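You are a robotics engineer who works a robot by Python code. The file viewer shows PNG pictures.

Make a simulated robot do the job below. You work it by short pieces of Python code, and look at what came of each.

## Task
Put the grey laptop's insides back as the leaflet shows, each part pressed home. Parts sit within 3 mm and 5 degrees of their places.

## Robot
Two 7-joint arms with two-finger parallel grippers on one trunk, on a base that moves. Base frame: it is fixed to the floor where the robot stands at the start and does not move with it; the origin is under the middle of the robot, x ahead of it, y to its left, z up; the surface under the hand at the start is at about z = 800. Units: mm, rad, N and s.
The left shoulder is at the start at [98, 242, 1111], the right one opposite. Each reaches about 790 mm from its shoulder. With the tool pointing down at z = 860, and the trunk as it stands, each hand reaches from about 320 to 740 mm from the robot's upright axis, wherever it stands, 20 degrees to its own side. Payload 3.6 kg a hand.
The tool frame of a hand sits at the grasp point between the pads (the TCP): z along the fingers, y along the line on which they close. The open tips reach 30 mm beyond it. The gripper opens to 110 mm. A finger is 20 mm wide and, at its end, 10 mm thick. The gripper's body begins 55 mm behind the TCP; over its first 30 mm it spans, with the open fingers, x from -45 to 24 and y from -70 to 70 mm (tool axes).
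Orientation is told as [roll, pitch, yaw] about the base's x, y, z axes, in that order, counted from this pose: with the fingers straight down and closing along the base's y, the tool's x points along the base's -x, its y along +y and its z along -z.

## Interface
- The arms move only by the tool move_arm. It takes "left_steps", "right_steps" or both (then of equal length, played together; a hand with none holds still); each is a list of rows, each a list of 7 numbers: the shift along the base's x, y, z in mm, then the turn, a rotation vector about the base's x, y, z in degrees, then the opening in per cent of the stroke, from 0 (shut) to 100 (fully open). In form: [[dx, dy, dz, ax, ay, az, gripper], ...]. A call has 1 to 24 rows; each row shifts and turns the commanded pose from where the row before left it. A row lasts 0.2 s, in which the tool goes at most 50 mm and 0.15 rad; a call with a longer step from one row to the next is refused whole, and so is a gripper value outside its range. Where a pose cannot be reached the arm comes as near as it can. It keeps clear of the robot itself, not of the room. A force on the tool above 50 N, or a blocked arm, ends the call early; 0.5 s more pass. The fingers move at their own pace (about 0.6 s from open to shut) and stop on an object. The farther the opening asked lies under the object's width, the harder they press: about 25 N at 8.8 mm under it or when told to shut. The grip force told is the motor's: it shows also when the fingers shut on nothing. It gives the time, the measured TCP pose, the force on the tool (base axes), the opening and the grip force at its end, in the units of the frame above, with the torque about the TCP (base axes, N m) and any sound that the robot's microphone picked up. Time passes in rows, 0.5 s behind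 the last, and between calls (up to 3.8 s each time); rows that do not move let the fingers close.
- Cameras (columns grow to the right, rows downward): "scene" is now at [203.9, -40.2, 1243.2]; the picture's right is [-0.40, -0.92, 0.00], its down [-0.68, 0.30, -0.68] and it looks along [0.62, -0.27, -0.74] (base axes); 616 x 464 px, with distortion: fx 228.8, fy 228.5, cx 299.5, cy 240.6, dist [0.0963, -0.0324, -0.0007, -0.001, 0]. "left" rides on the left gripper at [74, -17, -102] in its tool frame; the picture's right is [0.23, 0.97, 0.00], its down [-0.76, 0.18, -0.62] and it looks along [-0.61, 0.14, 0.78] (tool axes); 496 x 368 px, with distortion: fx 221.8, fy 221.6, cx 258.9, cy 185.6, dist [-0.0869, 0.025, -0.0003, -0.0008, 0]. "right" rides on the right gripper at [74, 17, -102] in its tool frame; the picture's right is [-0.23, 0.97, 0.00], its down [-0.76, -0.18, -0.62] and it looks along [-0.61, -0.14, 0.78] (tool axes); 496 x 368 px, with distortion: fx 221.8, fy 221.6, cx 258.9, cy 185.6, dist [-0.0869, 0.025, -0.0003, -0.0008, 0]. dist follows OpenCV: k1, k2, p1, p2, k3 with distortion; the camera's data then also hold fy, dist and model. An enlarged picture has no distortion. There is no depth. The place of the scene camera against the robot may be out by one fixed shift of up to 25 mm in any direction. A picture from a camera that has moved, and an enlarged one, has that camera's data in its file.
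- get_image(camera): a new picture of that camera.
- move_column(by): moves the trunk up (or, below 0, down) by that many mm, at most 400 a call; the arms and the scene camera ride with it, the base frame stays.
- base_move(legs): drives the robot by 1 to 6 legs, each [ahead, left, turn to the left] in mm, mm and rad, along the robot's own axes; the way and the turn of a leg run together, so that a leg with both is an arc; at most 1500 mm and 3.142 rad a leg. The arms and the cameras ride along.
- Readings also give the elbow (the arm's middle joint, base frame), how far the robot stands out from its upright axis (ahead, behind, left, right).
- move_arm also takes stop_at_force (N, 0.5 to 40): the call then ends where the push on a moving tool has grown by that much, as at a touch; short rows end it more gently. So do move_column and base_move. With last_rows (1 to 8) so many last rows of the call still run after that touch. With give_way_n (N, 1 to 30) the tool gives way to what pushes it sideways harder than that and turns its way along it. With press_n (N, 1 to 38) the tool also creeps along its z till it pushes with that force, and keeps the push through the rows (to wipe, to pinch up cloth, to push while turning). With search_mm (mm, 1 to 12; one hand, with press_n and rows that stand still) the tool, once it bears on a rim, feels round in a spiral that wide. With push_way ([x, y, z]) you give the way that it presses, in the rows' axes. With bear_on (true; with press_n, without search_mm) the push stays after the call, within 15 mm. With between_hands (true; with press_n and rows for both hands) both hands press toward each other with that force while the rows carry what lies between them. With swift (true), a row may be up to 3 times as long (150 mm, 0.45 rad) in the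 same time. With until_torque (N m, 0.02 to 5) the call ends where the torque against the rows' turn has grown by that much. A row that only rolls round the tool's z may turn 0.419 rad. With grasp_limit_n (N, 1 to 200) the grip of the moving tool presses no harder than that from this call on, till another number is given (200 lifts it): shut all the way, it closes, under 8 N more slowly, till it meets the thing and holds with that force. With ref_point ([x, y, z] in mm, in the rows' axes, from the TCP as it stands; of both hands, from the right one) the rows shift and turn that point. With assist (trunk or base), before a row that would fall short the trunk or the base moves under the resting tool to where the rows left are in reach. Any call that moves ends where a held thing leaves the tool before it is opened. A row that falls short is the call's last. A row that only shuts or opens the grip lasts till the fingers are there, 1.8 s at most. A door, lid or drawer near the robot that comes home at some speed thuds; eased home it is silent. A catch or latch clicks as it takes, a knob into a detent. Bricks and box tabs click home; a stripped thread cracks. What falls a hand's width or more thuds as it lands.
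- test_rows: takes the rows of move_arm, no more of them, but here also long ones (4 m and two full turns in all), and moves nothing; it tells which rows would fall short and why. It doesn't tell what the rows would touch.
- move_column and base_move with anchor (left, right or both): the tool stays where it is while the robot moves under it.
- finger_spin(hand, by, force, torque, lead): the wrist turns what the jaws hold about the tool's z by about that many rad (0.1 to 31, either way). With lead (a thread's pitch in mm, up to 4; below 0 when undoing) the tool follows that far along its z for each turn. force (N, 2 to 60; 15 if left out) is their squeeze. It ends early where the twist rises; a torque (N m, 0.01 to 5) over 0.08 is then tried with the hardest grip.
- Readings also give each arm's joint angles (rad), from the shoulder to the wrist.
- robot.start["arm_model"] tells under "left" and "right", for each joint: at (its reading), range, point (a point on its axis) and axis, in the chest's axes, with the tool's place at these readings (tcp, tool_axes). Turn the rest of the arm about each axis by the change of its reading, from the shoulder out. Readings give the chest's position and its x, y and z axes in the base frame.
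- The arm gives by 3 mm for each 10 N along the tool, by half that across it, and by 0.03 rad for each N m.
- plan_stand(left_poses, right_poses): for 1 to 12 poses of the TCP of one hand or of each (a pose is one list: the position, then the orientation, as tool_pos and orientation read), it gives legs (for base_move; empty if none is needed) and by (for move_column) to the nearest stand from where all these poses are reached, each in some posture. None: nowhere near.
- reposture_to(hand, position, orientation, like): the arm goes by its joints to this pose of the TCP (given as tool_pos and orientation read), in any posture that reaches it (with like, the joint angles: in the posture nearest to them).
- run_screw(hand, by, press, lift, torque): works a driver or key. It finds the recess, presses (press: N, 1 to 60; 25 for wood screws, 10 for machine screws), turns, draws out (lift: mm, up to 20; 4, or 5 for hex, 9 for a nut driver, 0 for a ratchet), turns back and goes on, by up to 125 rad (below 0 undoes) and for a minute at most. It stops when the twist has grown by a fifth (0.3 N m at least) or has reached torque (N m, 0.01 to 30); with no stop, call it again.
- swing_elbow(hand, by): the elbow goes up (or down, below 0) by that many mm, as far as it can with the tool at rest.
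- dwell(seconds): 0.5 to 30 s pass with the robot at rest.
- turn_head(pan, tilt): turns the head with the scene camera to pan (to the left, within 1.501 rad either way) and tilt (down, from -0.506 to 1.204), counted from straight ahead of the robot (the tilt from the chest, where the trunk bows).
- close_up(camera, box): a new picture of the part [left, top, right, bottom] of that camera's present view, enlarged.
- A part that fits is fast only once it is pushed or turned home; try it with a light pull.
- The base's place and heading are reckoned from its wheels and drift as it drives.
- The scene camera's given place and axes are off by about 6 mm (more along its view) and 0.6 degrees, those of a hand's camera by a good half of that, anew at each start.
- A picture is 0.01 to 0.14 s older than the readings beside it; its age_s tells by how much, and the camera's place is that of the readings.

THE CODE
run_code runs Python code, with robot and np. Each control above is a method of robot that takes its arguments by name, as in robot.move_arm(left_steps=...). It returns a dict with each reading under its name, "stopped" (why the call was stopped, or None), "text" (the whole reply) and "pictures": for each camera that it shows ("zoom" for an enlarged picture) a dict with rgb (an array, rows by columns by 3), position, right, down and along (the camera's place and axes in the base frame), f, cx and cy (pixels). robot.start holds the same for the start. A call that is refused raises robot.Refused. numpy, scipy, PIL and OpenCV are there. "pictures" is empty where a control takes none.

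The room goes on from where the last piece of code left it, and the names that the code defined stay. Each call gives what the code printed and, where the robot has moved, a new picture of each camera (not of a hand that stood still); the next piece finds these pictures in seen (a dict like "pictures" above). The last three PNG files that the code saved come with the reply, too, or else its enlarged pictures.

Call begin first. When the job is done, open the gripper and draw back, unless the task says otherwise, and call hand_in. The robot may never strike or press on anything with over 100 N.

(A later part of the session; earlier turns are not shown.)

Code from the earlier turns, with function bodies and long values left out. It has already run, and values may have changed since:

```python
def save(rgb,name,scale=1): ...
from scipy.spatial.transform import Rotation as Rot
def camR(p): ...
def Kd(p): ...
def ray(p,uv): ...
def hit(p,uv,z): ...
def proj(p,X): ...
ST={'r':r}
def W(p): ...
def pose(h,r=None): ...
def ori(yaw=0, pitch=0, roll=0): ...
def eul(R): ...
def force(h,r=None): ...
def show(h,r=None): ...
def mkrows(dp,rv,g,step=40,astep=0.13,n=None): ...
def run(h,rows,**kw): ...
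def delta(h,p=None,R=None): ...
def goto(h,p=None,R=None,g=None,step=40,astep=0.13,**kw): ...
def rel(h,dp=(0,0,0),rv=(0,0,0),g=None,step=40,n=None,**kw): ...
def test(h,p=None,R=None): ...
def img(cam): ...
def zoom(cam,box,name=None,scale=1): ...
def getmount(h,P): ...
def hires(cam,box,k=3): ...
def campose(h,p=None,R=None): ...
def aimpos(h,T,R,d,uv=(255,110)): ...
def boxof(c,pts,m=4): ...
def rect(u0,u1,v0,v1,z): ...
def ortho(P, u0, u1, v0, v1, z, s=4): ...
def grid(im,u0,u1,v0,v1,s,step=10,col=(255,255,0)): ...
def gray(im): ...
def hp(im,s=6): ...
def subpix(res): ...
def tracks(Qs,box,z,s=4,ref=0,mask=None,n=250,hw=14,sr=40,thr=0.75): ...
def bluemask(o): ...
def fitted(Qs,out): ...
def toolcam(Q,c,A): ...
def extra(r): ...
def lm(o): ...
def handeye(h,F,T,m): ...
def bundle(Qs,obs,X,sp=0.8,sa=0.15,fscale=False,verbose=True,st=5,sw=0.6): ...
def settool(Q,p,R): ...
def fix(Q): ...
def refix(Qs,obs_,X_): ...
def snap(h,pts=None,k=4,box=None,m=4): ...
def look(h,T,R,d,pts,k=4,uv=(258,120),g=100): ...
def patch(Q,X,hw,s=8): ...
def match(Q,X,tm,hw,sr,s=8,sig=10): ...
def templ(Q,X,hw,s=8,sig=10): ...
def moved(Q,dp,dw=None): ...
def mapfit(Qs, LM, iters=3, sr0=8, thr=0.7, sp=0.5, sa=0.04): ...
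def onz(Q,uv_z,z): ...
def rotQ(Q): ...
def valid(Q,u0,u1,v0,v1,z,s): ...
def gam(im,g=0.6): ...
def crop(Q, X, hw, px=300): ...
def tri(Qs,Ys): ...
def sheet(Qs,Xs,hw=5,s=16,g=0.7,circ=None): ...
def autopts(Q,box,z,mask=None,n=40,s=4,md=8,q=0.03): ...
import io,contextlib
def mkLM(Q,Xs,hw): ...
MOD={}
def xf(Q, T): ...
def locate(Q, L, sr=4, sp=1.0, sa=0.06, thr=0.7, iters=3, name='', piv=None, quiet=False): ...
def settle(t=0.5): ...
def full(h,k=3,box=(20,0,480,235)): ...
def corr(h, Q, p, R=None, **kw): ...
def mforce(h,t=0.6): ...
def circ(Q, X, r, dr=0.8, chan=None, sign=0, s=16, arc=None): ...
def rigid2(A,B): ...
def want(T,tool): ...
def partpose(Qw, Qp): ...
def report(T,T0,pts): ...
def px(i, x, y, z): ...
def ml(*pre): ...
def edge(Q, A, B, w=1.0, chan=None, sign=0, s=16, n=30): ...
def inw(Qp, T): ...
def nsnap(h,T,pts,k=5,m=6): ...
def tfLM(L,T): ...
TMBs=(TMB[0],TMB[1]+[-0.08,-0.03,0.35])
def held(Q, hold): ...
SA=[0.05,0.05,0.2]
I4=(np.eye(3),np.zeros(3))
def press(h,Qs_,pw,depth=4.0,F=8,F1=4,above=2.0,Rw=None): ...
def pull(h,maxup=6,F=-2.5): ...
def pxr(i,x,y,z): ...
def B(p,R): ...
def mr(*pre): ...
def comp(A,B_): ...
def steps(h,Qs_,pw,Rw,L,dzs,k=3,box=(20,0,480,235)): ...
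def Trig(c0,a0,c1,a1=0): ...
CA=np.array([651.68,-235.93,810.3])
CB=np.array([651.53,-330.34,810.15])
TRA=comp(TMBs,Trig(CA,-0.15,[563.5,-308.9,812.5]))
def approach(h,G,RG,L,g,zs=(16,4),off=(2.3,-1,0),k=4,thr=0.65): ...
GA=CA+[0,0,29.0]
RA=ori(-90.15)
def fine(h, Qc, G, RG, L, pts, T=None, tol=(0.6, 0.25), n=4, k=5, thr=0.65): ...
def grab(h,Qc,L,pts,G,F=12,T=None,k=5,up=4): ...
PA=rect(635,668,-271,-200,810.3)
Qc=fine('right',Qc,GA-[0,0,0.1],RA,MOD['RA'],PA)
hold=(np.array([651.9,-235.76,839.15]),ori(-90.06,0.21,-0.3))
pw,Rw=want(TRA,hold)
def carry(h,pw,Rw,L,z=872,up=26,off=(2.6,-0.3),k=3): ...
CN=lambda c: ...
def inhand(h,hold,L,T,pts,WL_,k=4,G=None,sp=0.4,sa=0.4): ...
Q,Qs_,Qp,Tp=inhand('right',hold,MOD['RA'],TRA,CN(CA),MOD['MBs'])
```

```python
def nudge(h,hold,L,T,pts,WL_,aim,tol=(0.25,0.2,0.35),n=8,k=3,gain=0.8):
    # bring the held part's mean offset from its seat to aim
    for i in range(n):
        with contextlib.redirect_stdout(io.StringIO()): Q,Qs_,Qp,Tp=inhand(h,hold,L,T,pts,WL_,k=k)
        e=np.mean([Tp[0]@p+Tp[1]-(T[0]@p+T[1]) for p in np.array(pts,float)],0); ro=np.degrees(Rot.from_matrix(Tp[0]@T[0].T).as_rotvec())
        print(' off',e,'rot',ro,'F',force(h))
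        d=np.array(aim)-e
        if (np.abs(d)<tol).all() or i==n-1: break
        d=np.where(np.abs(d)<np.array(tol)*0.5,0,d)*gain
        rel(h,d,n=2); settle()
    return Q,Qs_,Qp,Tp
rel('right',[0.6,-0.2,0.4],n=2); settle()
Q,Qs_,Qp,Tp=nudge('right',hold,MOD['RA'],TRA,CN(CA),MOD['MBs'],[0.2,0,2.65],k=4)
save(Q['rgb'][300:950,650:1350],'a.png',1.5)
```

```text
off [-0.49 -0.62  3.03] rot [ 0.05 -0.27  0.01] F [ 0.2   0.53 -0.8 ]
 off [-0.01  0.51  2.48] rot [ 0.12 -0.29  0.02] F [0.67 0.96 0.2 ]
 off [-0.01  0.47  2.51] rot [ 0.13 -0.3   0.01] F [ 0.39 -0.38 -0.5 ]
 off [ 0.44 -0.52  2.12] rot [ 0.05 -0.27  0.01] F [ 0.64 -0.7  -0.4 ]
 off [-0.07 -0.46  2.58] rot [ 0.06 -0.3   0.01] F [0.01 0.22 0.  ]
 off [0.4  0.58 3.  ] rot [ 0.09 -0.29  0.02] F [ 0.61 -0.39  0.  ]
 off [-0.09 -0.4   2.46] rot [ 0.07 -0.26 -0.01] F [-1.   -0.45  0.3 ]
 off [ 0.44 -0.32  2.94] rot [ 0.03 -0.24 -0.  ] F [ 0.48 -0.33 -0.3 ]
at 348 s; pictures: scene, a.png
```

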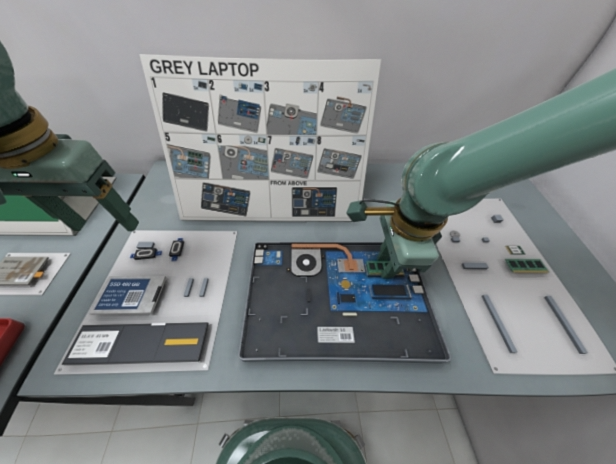

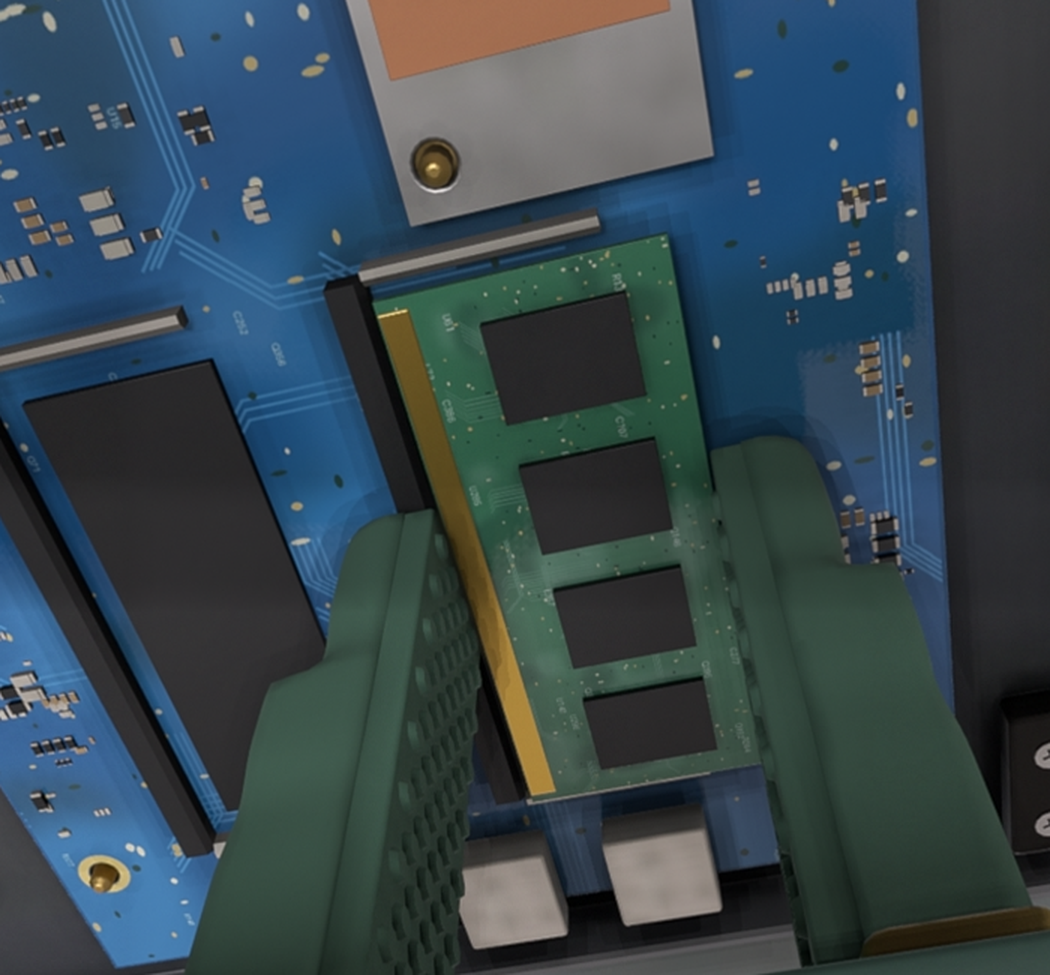

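```python
r=rel('right',[0,0.1,-3],n=12,stop_at_force=2.5); print(mforce('right'))
Q,Qs_,Qp,Tp=inhand('right',hold,MOD['RA'],TRA,CN(CA),MOD['MBs'])
save(Q['rgb'][300:950,650:1350],'a.png',1.5)
```

```text
>> stopped in row 10 (right hand): the force on the tool changed by as much as was asked; the commanded pose now lies on the row's line, as far along as the tool got
STOPPED stopped in row 10 (right hand): the force on the tool changed by as much as was asked; the commanded pose now lies on the row's line, as far along as the tool got
[0.21 0.27 1.52]
SH n 31 inl 27 med 0.09 corr [-3.06  0.86  1.74  0.02 -0.01 -0.2 ] sd [0.11 0.1  0.08 0.04 0.04 0.02] tool [636.96 -50.54 847.53] [ -0.27   0.23 -89.82]
part n 12 inl 12 med 0.03 corr [ 0.01 -0.04  0.06 -0.03  0.23  0.03] sd [0.03 0.12 0.21 0.19 0.24 0.07] tool [ 652.03 -235.78  839.21] [ -0.53   0.18 -90.04]
  off [[0.68, -0.03, 2.14], [0.67, -0.03, 2.07]] rot [ 0.06 -0.26 -0.01]
at 351 s; pictures: scene, a.png
```

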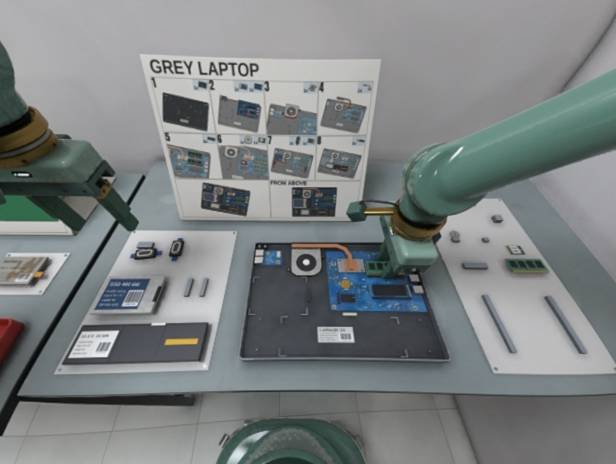

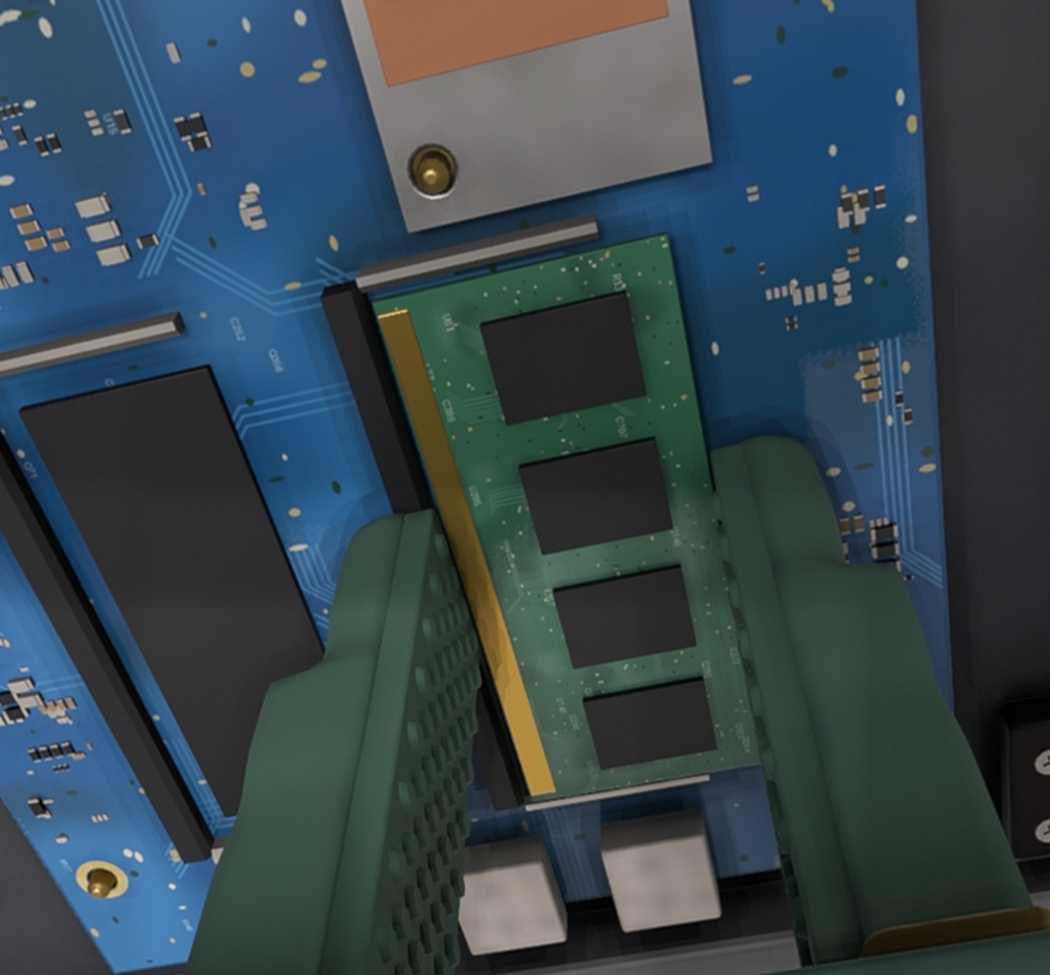

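```python
rel('right',[-0.45,0,0],n=2); settle()
Q,Qs_,Qp,Tp=inhand('right',hold,MOD['RA'],TRA,CN(CA),MOD['MBs'])
e=np.mean([Tp[0]@p+Tp[1]-(TRA[0]@p+TRA[1]) for p in CN(CA)],0)
if -0.25<e[0]<0.9 and abs(e[1])<0.55:
    rel('right',g=31,n=4); show('right')
    rel('right',[0,0,10],step=3); settle()
    def where(h,L,T,pts,WL_,k=4,sp=1.5,sa=1.5,sr=4):
        Q=full(h,k); Qs_=locate(Q,WL_,name='SH',sa=SA,sp=3,sr=5)
        c=np.mean(pts,0); Qp=locate(xf(Qs_,T),L,name='part',thr=0.6,sp=sp,sa=sa,piv=c,sr=sr)
        Tp=partpose(Qs_,Qp); report(Tp,T,pts); return Q,Qs_,Qp,Tp
    C4=lambda c:[c+[a,b,0] for a in(-15,15) for b in(33.8,-33.8)]
    Q,Qs_,Qp,Tp=where('right',MOD['RA'],TRA,C4(CA),MOD['MBs'])
save(Q['rgb'][300:950,650:1350],'a.png',1.5)
```

```text
SH n 31 inl 29 med 0.08 corr [-2.86  0.05  0.92  0.03 -0.02 -0.1 ] sd [0.11 0.1  0.08 0.04 0.04 0.02] tool [636.7  -50.4  848.22] [ -0.2    0.21 -89.8 ]
part n 13 inl 12 med 0.04 corr [ 0.01 -0.04  0.06 -0.03  0.22  0.03] sd [0.03 0.12 0.21 0.19 0.24 0.07] tool [ 652.02 -235.79  839.21] [ -0.52   0.18 -90.03]
  off [[0.45, 0.09, 2.79], [0.46, 0.09, 2.77]] rot [ 0.03 -0.31  0.01]
right pos [639.1  -50.84 846.8 ] rpy [ -0.29   0.23 -89.7 ] F [ 0.12  0.71 -0.6 ] T [0.03 0.01 0.05] open 34.4 grip 0.1 elb [ 544. -229. 1244.] stop None
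SH n 32 inl 31 med 0.09 corr [-4.11  0.84  0.41  0.02 -0.03 -0.12] sd [0.11 0.11 0.08 0.04 0.04 0.02] tool [635.53 -50.31 857.67] [ -0.24   0.21 -89.8 ]
part n 13 inl 11 med 0.03 corr [-0.39 -0.06 -0.46 -0.    0.1   0.01] sd [0.05 0.2  0.39 0.31 0.33 0.08] tool [ 650.83 -235.67  851.07] [ -0.34   0.21 -90.01]
  off [[0.4, 0.06, 0.43], [0.38, 0.06, 0.43], [0.4, 0.06, 0.48], [0.38, 0.06, 0.48]] rot [ 0.   -0.1  -0.01]
at 355 s; pictures: scene, right, a.png
```

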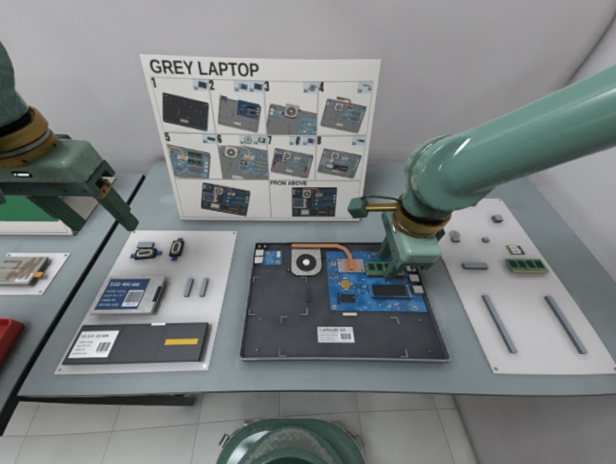

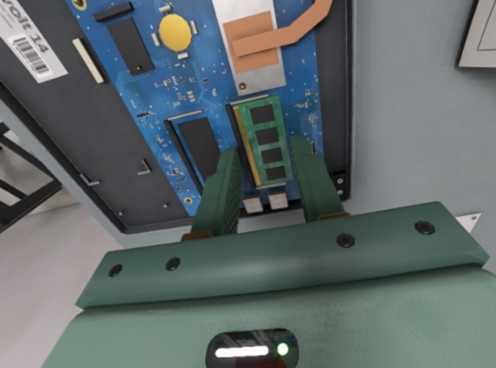

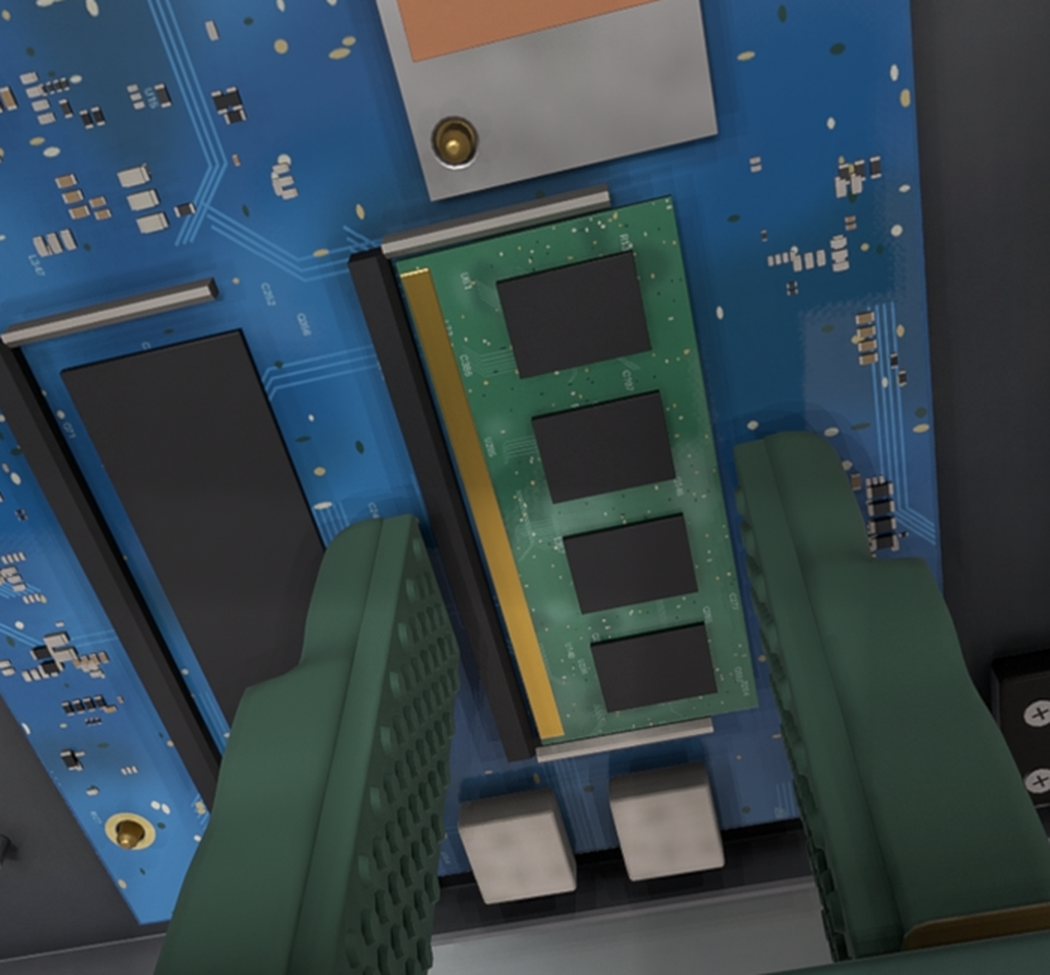

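```python
def poke(h,Qs_,xy,ztop,F=8,R=None,depth=5):
    rel(h,g=0,n=6,grasp_limit_n=8)
    corr(h,Qs_,[xy[0],xy[1],ztop+30+2.5],R,step=1.5,stop_at_force=3)
    r=rel(h,[0,0,-2.5-depth],n=22,stop_at_force=F); s_='snap' in r['text']; print('SNAP' if s_ else 'no snap',mforce(h)); show(h); return s_
c=TRA[0]@CA+TRA[1]
poke('right',Qs_,c+[1.5,0,0],818.0)
rel('right',[0,0,14],step=3); rel('right',g=45,n=4); settle()
Q,Qs_,Qp,Tp=where('right',MOD['RA'],TRA,C4(CA),MOD['MBs'])
save(Q['rgb'][300:950,650:1350],'a.png',1.5)
```

```text
corr [ 2.04 -0.31 -7.17] [0. 0. 0.]
  >> heard: snap | stopped in row 22 (right hand): the force on the tool changed by as much as was asked; the commanded pose now lies on the row's line, as far along as the tool got
STOPPED stopped in row 22 (right hand): the force on the tool changed by as much as was asked; the commanded pose now lies on the row's line, as far along as the tool got
SNAP [-1.23 -0.66  2.  ]
right pos [641.32 -51.16 847.3 ] rpy [ -0.34  -0.17 -89.76] F [-0.6  -1.36  2.4 ] T [-0.04  0.04 -0.02] open 0.0 grip 12.7 elb [ 546. -228. 1247.] stop None
SH n 33 inl 32 med 0.07 corr [-4.21  0.69  0.09  0.02 -0.03 -0.1 ] sd [0.11 0.11 0.08 0.04 0.04 0.02] tool [637.95 -51.17 861.91] [ -0.26  -0.15 -89.82]
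part n 13 inl 11 med 0.04 corr [ 0.09 -0.07 -0.48  0.08  0.35 -0.02] sd [0.06 0.2  0.41 0.33 0.53 0.08] tool [ 653.94 -236.62  855.26] [ -0.61  -0.07 -90.07]
  off [[-0.11, 0.07, 0.34], [-0.09, 0.07, 0.44], [-0.11, 0.08, 0.52], [-0.09, 0.08, 0.62]] rot [-0.08 -0.35  0.02]
at 369 s; pictures: scene, right, a.png
```

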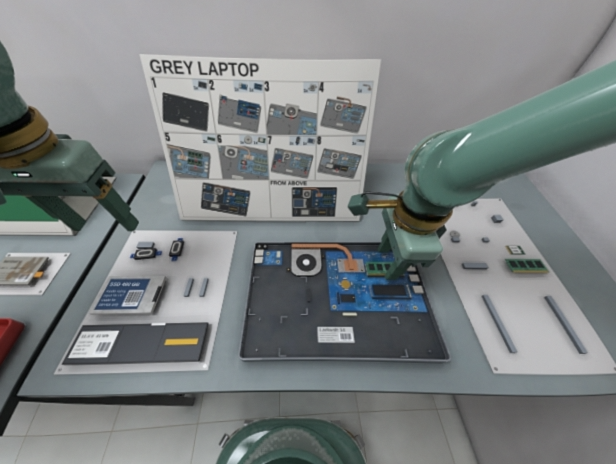

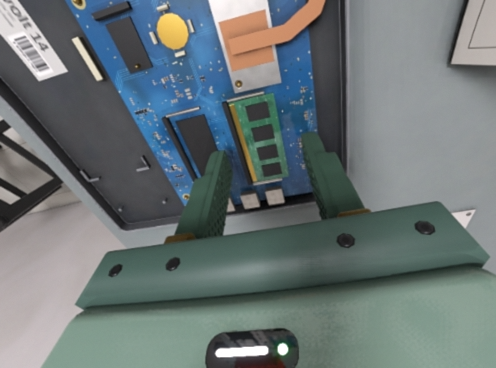

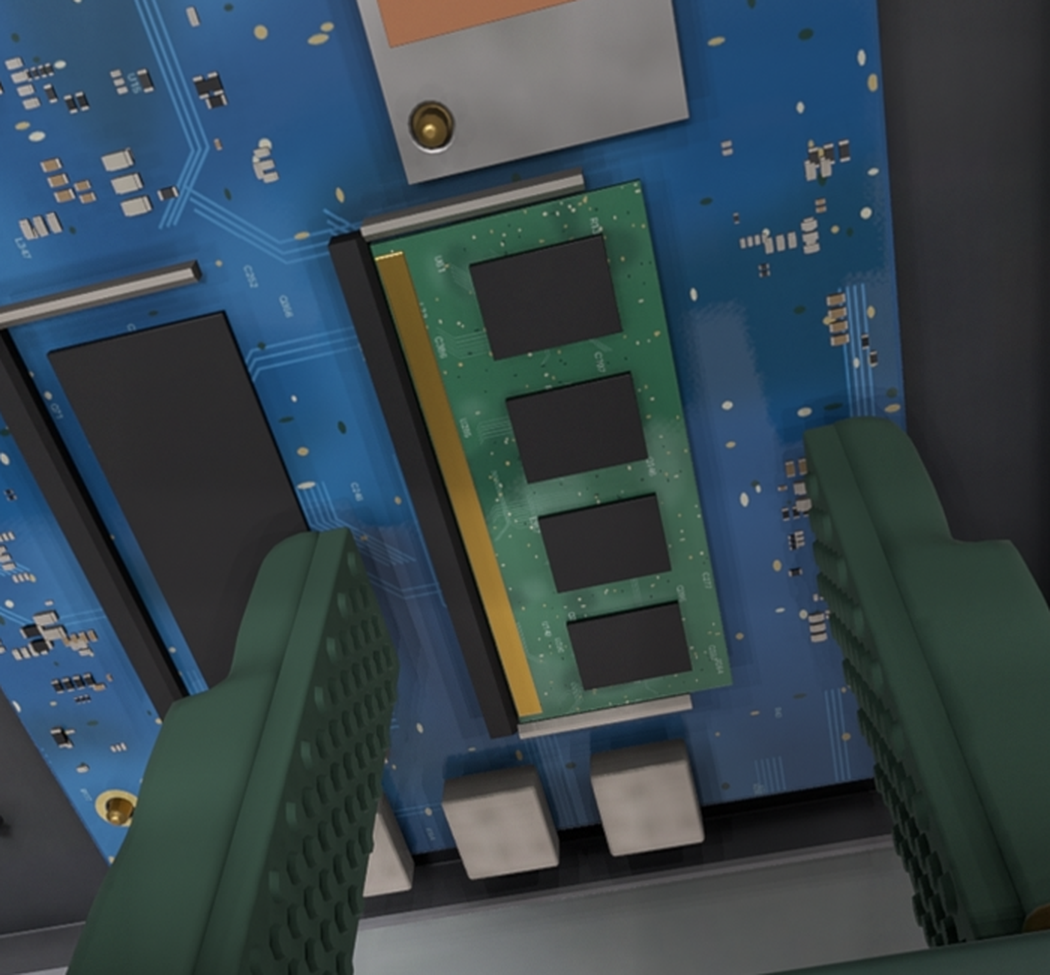

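```python
rel('right',[0,0,25])
GB=CB+[0,0,29.0]; RB=ori(-90.1)
Q,Qc=approach('right',GB,RB,MOD['RB'],33,zs=(16,4),off=(1.5,-0.5,0))
PB=rect(635,668,-365,-295,810.15)
Qc=fine('right',Qc,GB-[0,0,0.1],RB,MOD['RB'],PB,n=5)
assert abs(Qc['tool'][0][2]-(GB[2]-0.2))<0.45
Q,Qp,hold=grab('right',Qc,MOD['RB'],PB,GB)
save(Q['rgb'],'a.png',1.3)
```

```text
at n 18 inl 18 med 0.03 corr [-1.42  0.25  0.16 -0.01  0.01  0.06] sd [0.14 0.12 0.16 0.05 0.05 0.04] tool [ 652.22 -330.93  855.4 ] [  0.12   0.   -90.  ]
corr [ -0.69   0.59 -12.25] [-0.    0.12 -0.1 ]
at n 16 inl 16 med 0.01 corr [-1.96  0.89  0.62 -0.    0.    0.13] sd [0.13 0.11 0.16 0.05 0.05 0.04] tool [ 651.87 -330.02  844.48] [  0.07  -0.   -89.98]
corr [-0.34 -0.32 -5.43] [ 0.    0.07 -0.12]
at n 16 inl 15 med 0.02 corr [-1.8   0.82  0.9  -0.    0.    0.07] sd [0.13 0.11 0.16 0.05 0.05 0.05] tool [ 651.14 -330.22  839.14] [  0.08   0.01 -89.98]
[ 0.11 -0.09  0.97]
right pos [ 653.1  -331.46  837.6 ] rpy [ -0.06  -0.06 -90.04] F [-0.24 -0.44  0.7 ] T [ 0.   -0.01  0.01] open 29.5 grip 12.2 elb [ 385. -407. 1110.] stop None
closed n 18 inl 17 med 0.05 corr [-0.56  0.62  0.4  -0.   -0.04  0.41] sd [0.03 0.09 0.17 0.09 0.1  0.06] tool [ 651.61 -330.16  838.34] [  0.02  -0.02 -89.69]
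[-0.09  0.16  0.03]
right pos [ 653.17 -331.87  842.8 ] rpy [ -0.06  -0.06 -90.04] F [ 0.11 -0.5  -0.4 ] T [-0.02  0.01  0.02] open 29.5 grip 12.4 elb [ 382. -408. 1108.] stop None
lifted n 18 inl 18 med 0.02 corr [ 0.02  0.01  0.1  -0.   -0.77  0.01] sd [0.02 0.1  0.17 0.16 0.21 0.05] tool [ 651.23 -330.14  838.44] [  0.79  -0.03 -89.68]
at 383 s; pictures: scene, right, a.png
```

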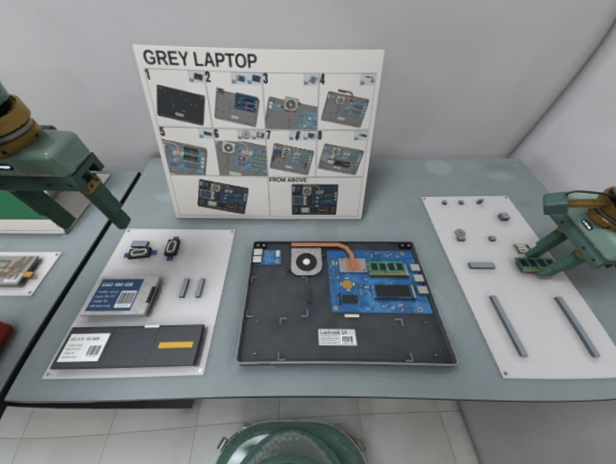

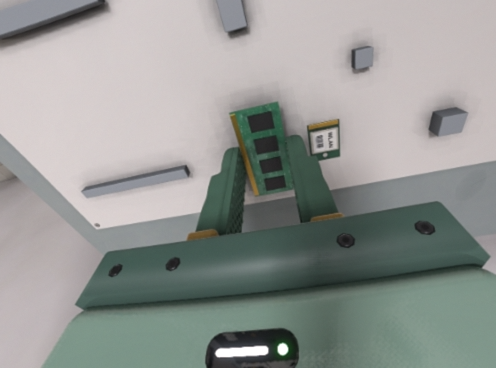

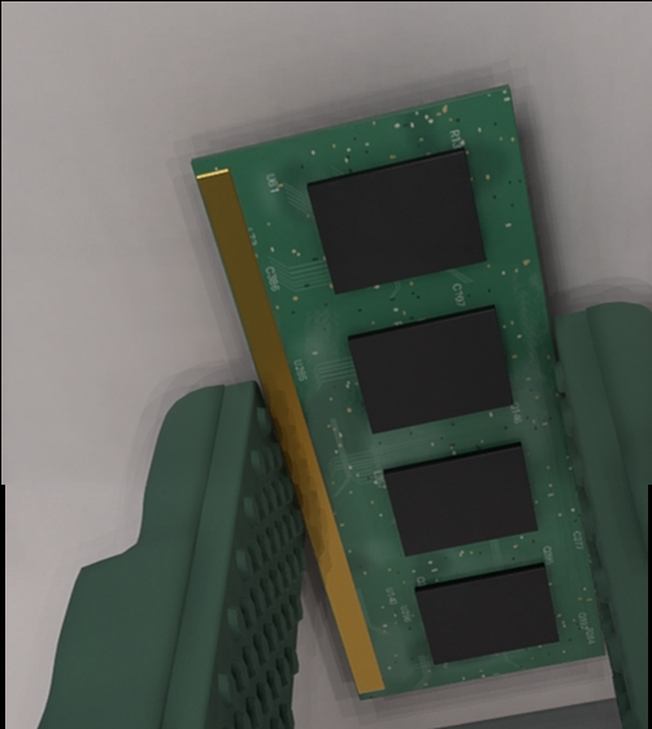

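```python
hold=(np.array([651.3,-330.14,838.42]),ori(-89.68,-0.03,0.65))
TRB=comp(TMBs,Trig(CB,-0.1,[519.55,-308.85,812.9]))
pw,Rw=want(TRB,hold); print(pw,eul(Rw))
Q,Qs_=carry('right',pw,Rw,MOD['MBs'],off=(3.5,-0.5))
Q,Qs_=steps('right',Qs_,pw,Rw,MOD['MBs'],[10,4.5],k=4)
Q,Qs_,Qp,Tp=nudge('right',hold,MOD['RB'],TRB,CN(CB),MOD['MBs'],[0.35,0,3.3],tol=(0.35,0.3,0.5),k=4,gain=0.6,n=6)
r=rel('right',[0,0,-3],n=12,stop_at_force=2.5); print(mforce('right'))
Q,Qs_,Qp,Tp=inhand('right',hold,MOD['RB'],TRB,CN(CB),MOD['MBs'])
save(Q['rgb'][300:950,650:1350],'a.png',1.5)
```

```text
[591.88 -50.43 845.12] [  0.65  -0.03 -89.51]
  >> right hand out of reach, approached as far as the arm can: row 12 (row 12: joint 3, 7 at its end (1 is at the shoulder); short by 7.0 mm and 0.0 rad)
right pos [ 609.58 -113.05  870.5 ] rpy [ -0.     0.29 -89.59] F [ 0.19  0.3  -1.  ] T [0.   0.02 0.03] open 29.5 grip 11.5 elb [ 492. -320. 1231.] stop None
SH n 22 inl 22 med 0.05 corr [-2.6   0.7   0.56  0.    0.   -0.1 ] sd [0.14 0.13 0.06 0.05 0.05 0.02] tool [ 606.76 -111.65  871.67] [  0.05   0.32 -89.68]
corr [-14.88  61.22 -16.55] [-0.35 -0.6   0.17]
  >> right hand out of reach, approached as far as the arm can: row 4 (row 4: joint 3, 7 at its end (1 is at the shoulder); short by 5.0 mm and 0.017 rad)
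SH n 26 inl 25 med 0.05 corr [-3.09  0.03  0.71 -0.01 -0.01 -0.12] sd [0.14 0.13 0.06 0.05 0.04 0.02] tool [ 605.77 -105.4   869.81] [ -0.03   0.87 -89.22]
   err [ 13.89 -54.97  24.69]
corr [-13.89  54.97 -20.19] [-0.89 -0.69 -0.29]
  >> right hand out of reach, approached as far as the arm can: row 7 (row 7: joint 3, 7 at its end (1 is at the shoulder); short by 3.0 mm and 0.017 rad)
  >> right hand out of reach, approached as far as the arm can: row 7 (row 7: joint 3, 7 at its end (1 is at the shoulder); short by 3.0 mm and 0.017 rad)
SH n 34 inl 33 med 0.04 corr [-3.34 -0.13  0.85 -0.02 -0.02 -0.07] sd [0.12 0.11 0.05 0.04 0.04 0.01] tool [605.75 -89.88 865.57] [ -0.98   1.13 -88.76]
   err [ 13.86 -39.45  20.45]
 off [ 13.05 -39.04  20.9 ] rot [1.13 1.84 0.8 ] F [-0.11  0.5  -0.2 ]
  >> right hand out of reach, approached as far as the arm can: row 1 (row 1: joint 3, 7 at its end (1 is at the shoulder); short by 8.0 mm and 0.0 rad)
 off [ 11.66 -33.95  18.43] rot [1.09 1.83 0.8 ] F [-0.26  0.1  -0.1 ]
  >> right hand out of reach, approached as far as the arm can: row 2 (row 2: joint 3, 7 at its end (1 is at the shoulder); short by 14.0 mm and 0.017 rad)
 off [ 10.43 -24.4   15.16] rot [1.58 2.32 1.32] F [ 0.57 -0.29  0.  ]
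  >> right hand out of reach, approached as far as the arm can: row 2 (row 2: joint 3, 7 at its end (1 is at the shoulder); short by 10.0 mm and 0.017 rad)
 off [  8.91 -17.45  12.52] rot [1.86 3.08 1.66] F [-0.15  0.59 -0.6 ]
  >> right hand out of reach, approached as far as the arm can: row 2 (row 2: joint 3, 7 at its end (1 is at the shoulder); short by 8.0 mm and 0.0 rad)
 off [  7.4  -13.44  10.  ] rot [1.9  3.08 1.67] F [-0.29 -0.57 -1.3 ]
 off [ 4.94 -5.26  6.69] rot [2.37 3.51 2.19] F [-0.43 -0.52 -0.4 ]
[-0.97 -0.48  1.11]
SH n 37 inl 35 med 0.05 corr [-3.27  0.94  0.17 -0.01 -0.03 -0.09] sd [0.11 0.1  0.06 0.04 0.04 0.02] tool [599.06 -57.2  849.24] [ -2.68   2.42 -87.49]
part n 14 inl 13 med 0.02 corr [ 0.01 -0.07  0.04  0.03 -0.19 -0.08] sd [0.03 0.12 0.2  0.18 0.25 0.06] tool [ 651.21 -330.22  838.46] [  0.84  -0.   -89.76]
  off [[4.28, -6.21, 6.48], [6.76, -6.09, 3.64]] rot [2.33 3.58 2.17]
at 402 s; pictures: scene, right, a.png
```

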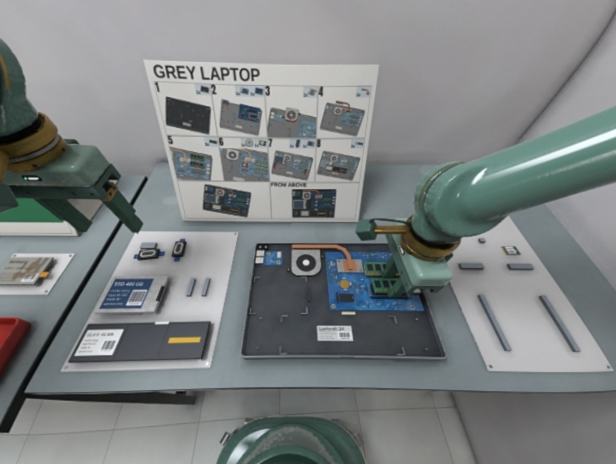

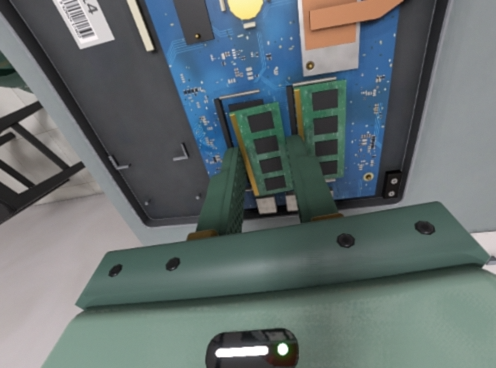

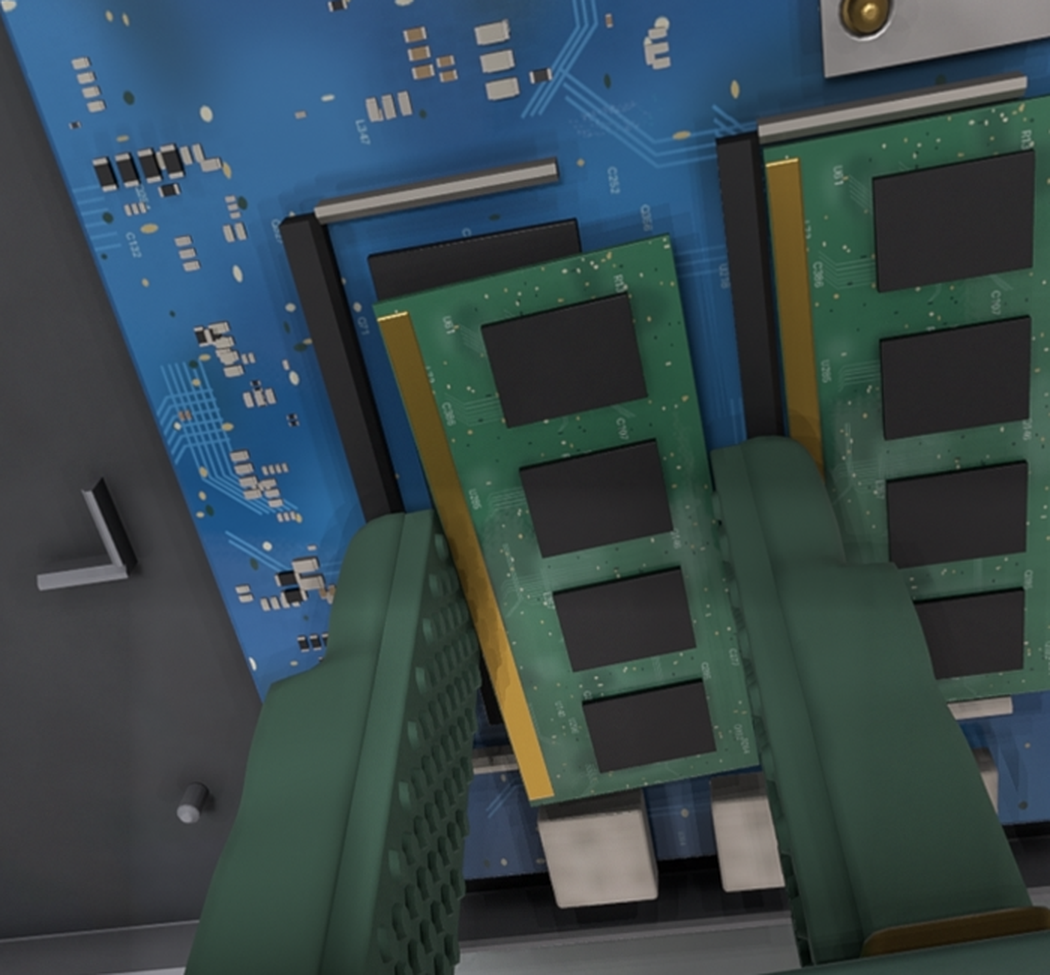

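```python
class Short(Exception): pass
def run(h,rows,**kw):
    ok=kw.pop('allow_short',False)
    for i in range(0,len(rows),24):
        r=robot.move_arm(**{h+'_steps':rows[i:i+24]},**kw); ST['r']=r; extra(r)
        if 'out of reach' in r['text'] and not ok: raise Short(h)
        if r['stopped']: break
    return r
rel('right',[3,-12,25],step=5,allow_short=True); show('right'); print(ST['r']['right_joint angles'])
if pose('right')[0][2]>865:
    r=robot.base_move(legs=[[-80,0,0]]); ST['r']=r; extra(r); show('right'); show('left'); print(r['robot x, y, heading'])
    dp,rv=delta('right',[pw[0],pw[1],872],Rw)
    print(robot.test_rows(right_steps=mkrows(dp,rv,0,n=6)+mkrows(np.array([0,0,-30.]),np.zeros(3),0,n=3))['text'])
```

```text
right pos [603.8  -69.64 873.6 ] rpy [ -2.69   2.41 -87.41] F [ 0.23  0.21 -0.5 ] T [-0.    0.01  0.03] open 29.5 grip 11.6 elb [ 517. -274. 1257.] stop None
[2.419, 0.611, -2.559, 2.185, 2.058, -0.941, 2.962]
right pos [522.02 -68.44 872.3 ] rpy [ -2.41   1.95 -87.92] F [-0.1  -0.26 -0.1 ] T [ 0.01  0.   -0.01] open 29.5 grip 11.8 elb [ 439. -269. 1255.] stop None
left pos [570.87 416.49 960.  ] rpy [0.11 0.11 0.02] F [ 0.36 -0.06 -0.3 ] T [-0.02  0.01  0.  ] open 66.6 grip 0.1 elb [ 383.  633. 1184.] stop None
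[158.4, 82.1, -0.428]
every row is in reach
at 405 s; pictures: scene, right, left
```

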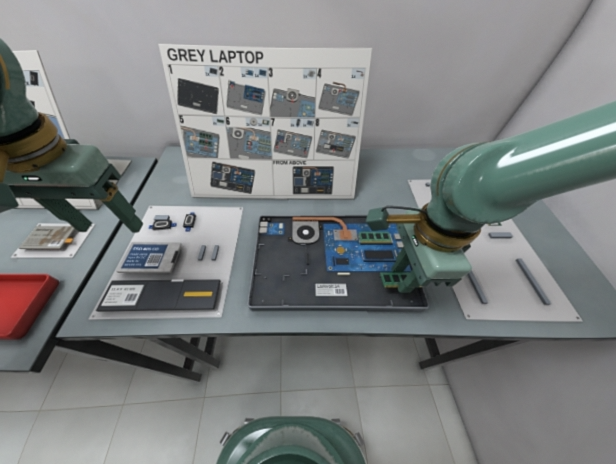

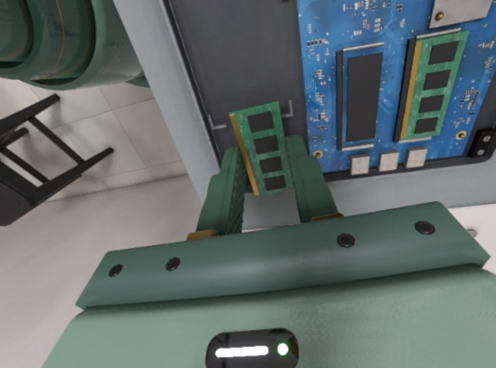

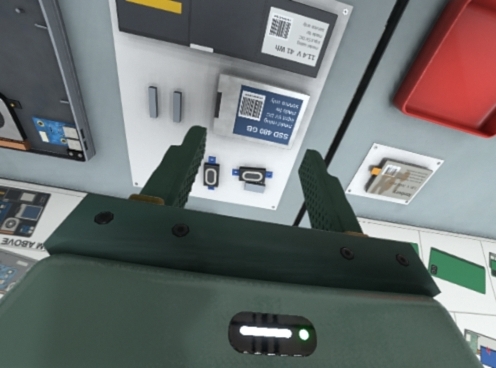

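```python
goto('right',[pw[0]+1,pw[1],872],Rw,step=15); settle(); show('right'); print(ST['r']['right_joint angles'])
Q=full('right',3); Qs_=locate(Q,MOD['MBs'],name='SH',sa=[0.05,0.05,0.4],sp=3,sr=6)
assert np.linalg.norm(Qs_['tool'][0][:2]-pw[:2])<6
Q,Qs_=steps('right',Qs_,pw,Rw,MOD['MBs'],[10,4.5],k=4)
assert np.linalg.norm(Qs_['tool'][0][:2]-pw[:2])<2
Q,Qs_,Qp,Tp=nudge('right',hold,MOD['RB'],TRB,CN(CB),MOD['MBs'],[0.35,0,3.3],tol=(0.35,0.3,0.5),k=4,gain=0.6,n=6)
r=rel('right',[0,0,-3],n=12,stop_at_force=2.5); print(mforce('right'))
Q,Qs_,Qp,Tp=inhand('right',hold,MOD['RB'],TRB,CN(CB),MOD['MBs'])
save(Q['rgb'][300:950,650:1350],'a.png',1.5)
```

```text
right pos [593.73 -51.47 871.5 ] rpy [  0.57   0.06 -89.41] F [ 0.12 -0.27  0.3 ] T [-0.01 -0.03  0.01] open 29.5 grip 11.5 elb [ 458. -236. 1245.] stop None
[2.334, 0.483, -2.491, 1.932, 2.152, -0.983, 2.915]
SH n 35 inl 34 med 0.05 corr [-2.39  1.78  0.74 -0.02 -0.01 -0.07] sd [0.13 0.11 0.08 0.04 0.04 0.02] tool [591.1  -49.26 872.28] [  0.6    0.08 -89.42]
corr [  0.79  -1.17 -17.16] [-0.11 -0.06 -0.09]
SH n 36 inl 34 med 0.06 corr [-1.61  0.73  1.29 -0.02 -0.01  0.01] sd [0.11 0.1  0.07 0.04 0.04 0.02] tool [591.45 -50.73 855.02] [  0.57   0.1  -89.41]
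   err [-0.43 -0.29  9.9 ]
corr [ 0.43  0.29 -5.4 ] [-0.13 -0.08 -0.1 ]
SH n 35 inl 33 med 0.06 corr [-1.77  0.67  1.   -0.01 -0.03 -0.08] sd [0.11 0.1  0.07 0.04 0.04 0.02] tool [592.03 -50.28 849.97] [  0.49  -0.37 -89.42]
   err [0.15 0.15 4.85]
 off [0.06 0.01 4.98] rot [-0.37  0.41  0.18] F [ 0.23  0.21 -0.5 ]
 off [0.14 0.09 3.85] rot [-0.34  0.4   0.18] F [0.03 1.66 1.  ]
 off [0.15 0.06 3.88] rot [-0.32  0.39  0.17] F [-0.36  1.05 -0.3 ]
 off [0.18 0.18 2.86] rot [-0.3   0.38  0.18] F [ 0.68  1.18 -0.4 ]
  >> stopped in row 8 (right hand): the force on the tool changed by as much as was asked; the commanded pose now lies on the row's line, as far along as the tool got
[-1.19 -0.35  2.  ]
SH n 35 inl 33 med 0.06 corr [-2.1   0.7   1.05 -0.01  0.    0.01] sd [0.11 0.1  0.07 0.04 0.04 0.02] tool [592.16 -50.23 847.76] [  0.59  -0.3  -89.64]
part n 12 inl 12 med 0.02 corr [ 0.01 -0.08  0.01 -0.02 -0.22 -0.11] sd [0.03 0.12 0.2  0.18 0.25 0.06] tool [ 651.2  -330.21  838.43] [  0.87  -0.05 -89.79]
  off [[0.26, 0.15, 2.56], [0.23, 0.15, 2.86]] rot [-0.25  0.28 -0.03]
at 417 s; pictures: scene, right, a.png
```

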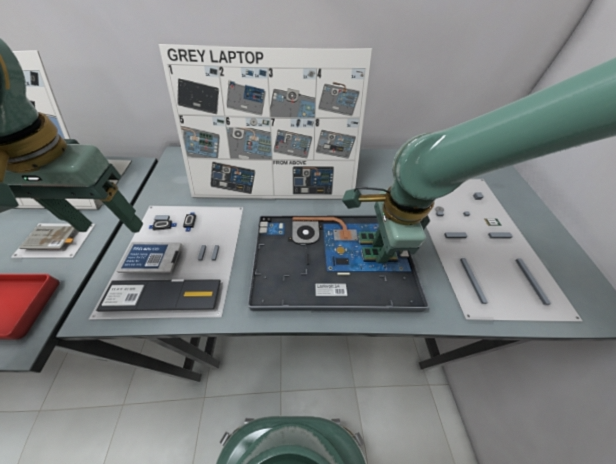

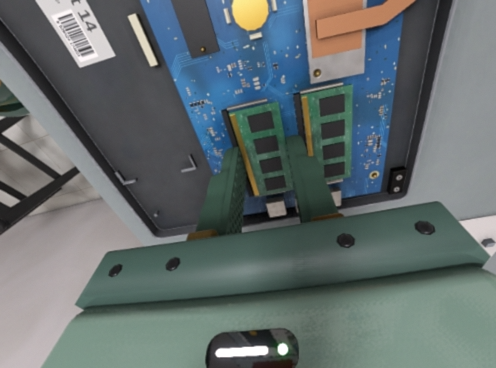

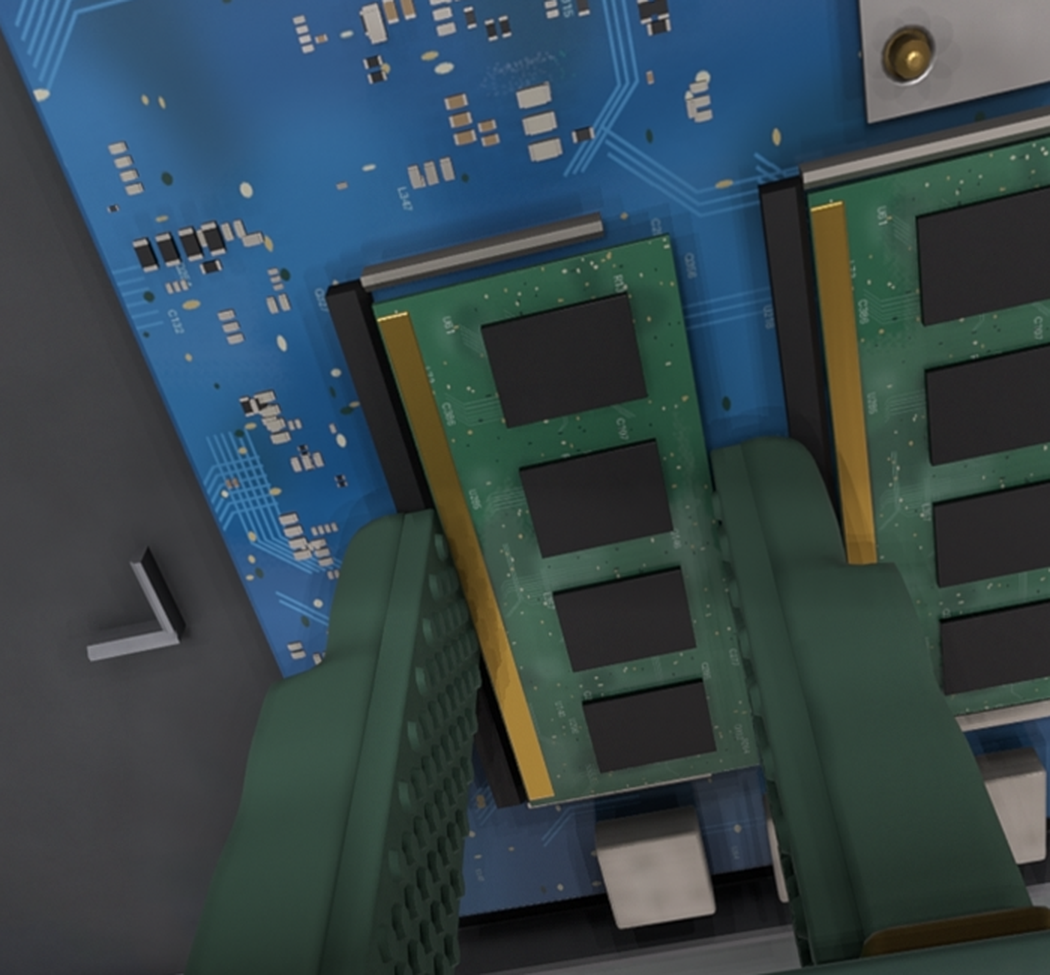

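```python
rel('right',g=31,n=4); show('right')
rel('right',[0,0,10],step=3); settle()
Q,Qs_,Qp,Tp=where('right',MOD['RB'],TRB,C4(CB),MOD['MBs'])
e=np.array([Tp[0]@p+Tp[1]-(TRB[0]@p+TRB[1]) for p in C4(CB)])
if np.abs(e).max()<1.0:
    c=TRB[0]@CB+TRB[1]
    poke('right',Qs_,c+[1.5,0,0],818.0)
    rel('right',[0,0,14],step=3); rel('right',g=45,n=4); settle()
    Q,Qs_,Qp,Tp=where('right',MOD['RB'],TRB,C4(CB),MOD['MBs'])
save(Q['rgb'][300:950,650:1350],'a.png',1.5)
```

```text
right pos [592.79 -51.34 847.4 ] rpy [  0.63  -0.34 -89.64] F [-4.17 -0.22 -0.4 ] T [ 0.01  0.07 -0.01] open 34.9 grip 1.7 elb [ 471. -228. 1233.] stop None
SH n 37 inl 35 med 0.07 corr [-2.29  0.87  0.25 -0.06  0.01 -0.06] sd [0.1  0.09 0.07 0.04 0.04 0.02] tool [591.87 -49.93 857.85] [  0.83  -0.35 -89.7 ]
part n 13 inl 13 med 0.02 corr [-0.43 -0.24 -0.21 -0.25  0.09 -0.16] sd [0.05 0.18 0.36 0.27 0.45 0.06] tool [ 650.93 -329.7   850.94] [  0.74  -0.6  -90.03]
  off [[0.34, 0.2, 0.34], [0.52, 0.2, 0.04], [0.34, 0.28, 0.39], [0.52, 0.28, 0.09]] rot [ 0.25 -0.09  0.16]
corr [ 1.74 -0.7  -7.35] [0. 0. 0.]
  >> heard: snap | stopped in row 21 (right hand): the force on the tool changed by as much as was asked; the commanded pose now lies on the row's line, as far along as the tool got
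SNAP [-1.19 -0.61  1.95]
right pos [595.31 -53.06 847.9 ] rpy [  0.46  -0.46 -89.59] F [-1.46 -0.65  1.2 ] T [-0.01  0.04  0.05] open 0.0 grip 11.8 elb [ 473. -228. 1230.] stop None
SH n 38 inl 36 med 0.06 corr [-0.89  1.5   0.24 -0.04  0.01 -0.1 ] sd [0.1  0.09 0.07 0.04 0.04 0.02] tool [593.09 -50.3  861.55] [  0.77  -0.35 -89.8 ]
part n 12 inl 11 med 0.02 corr [ 0.   -0.37 -0.38 -0.25 -0.1  -0.16] sd [0.05 0.19 0.39 0.3  0.48 0.07] tool [ 652.43 -330.19  854.47] [  0.87  -0.6  -90.13]
  off [[-0.09, 0.32, 0.55], [0.09, 0.33, 0.26], [-0.09, 0.41, 0.5], [0.09, 0.41, 0.21]] rot [0.25 0.1  0.16]
at 433 s; pictures: scene, right, a.png
```

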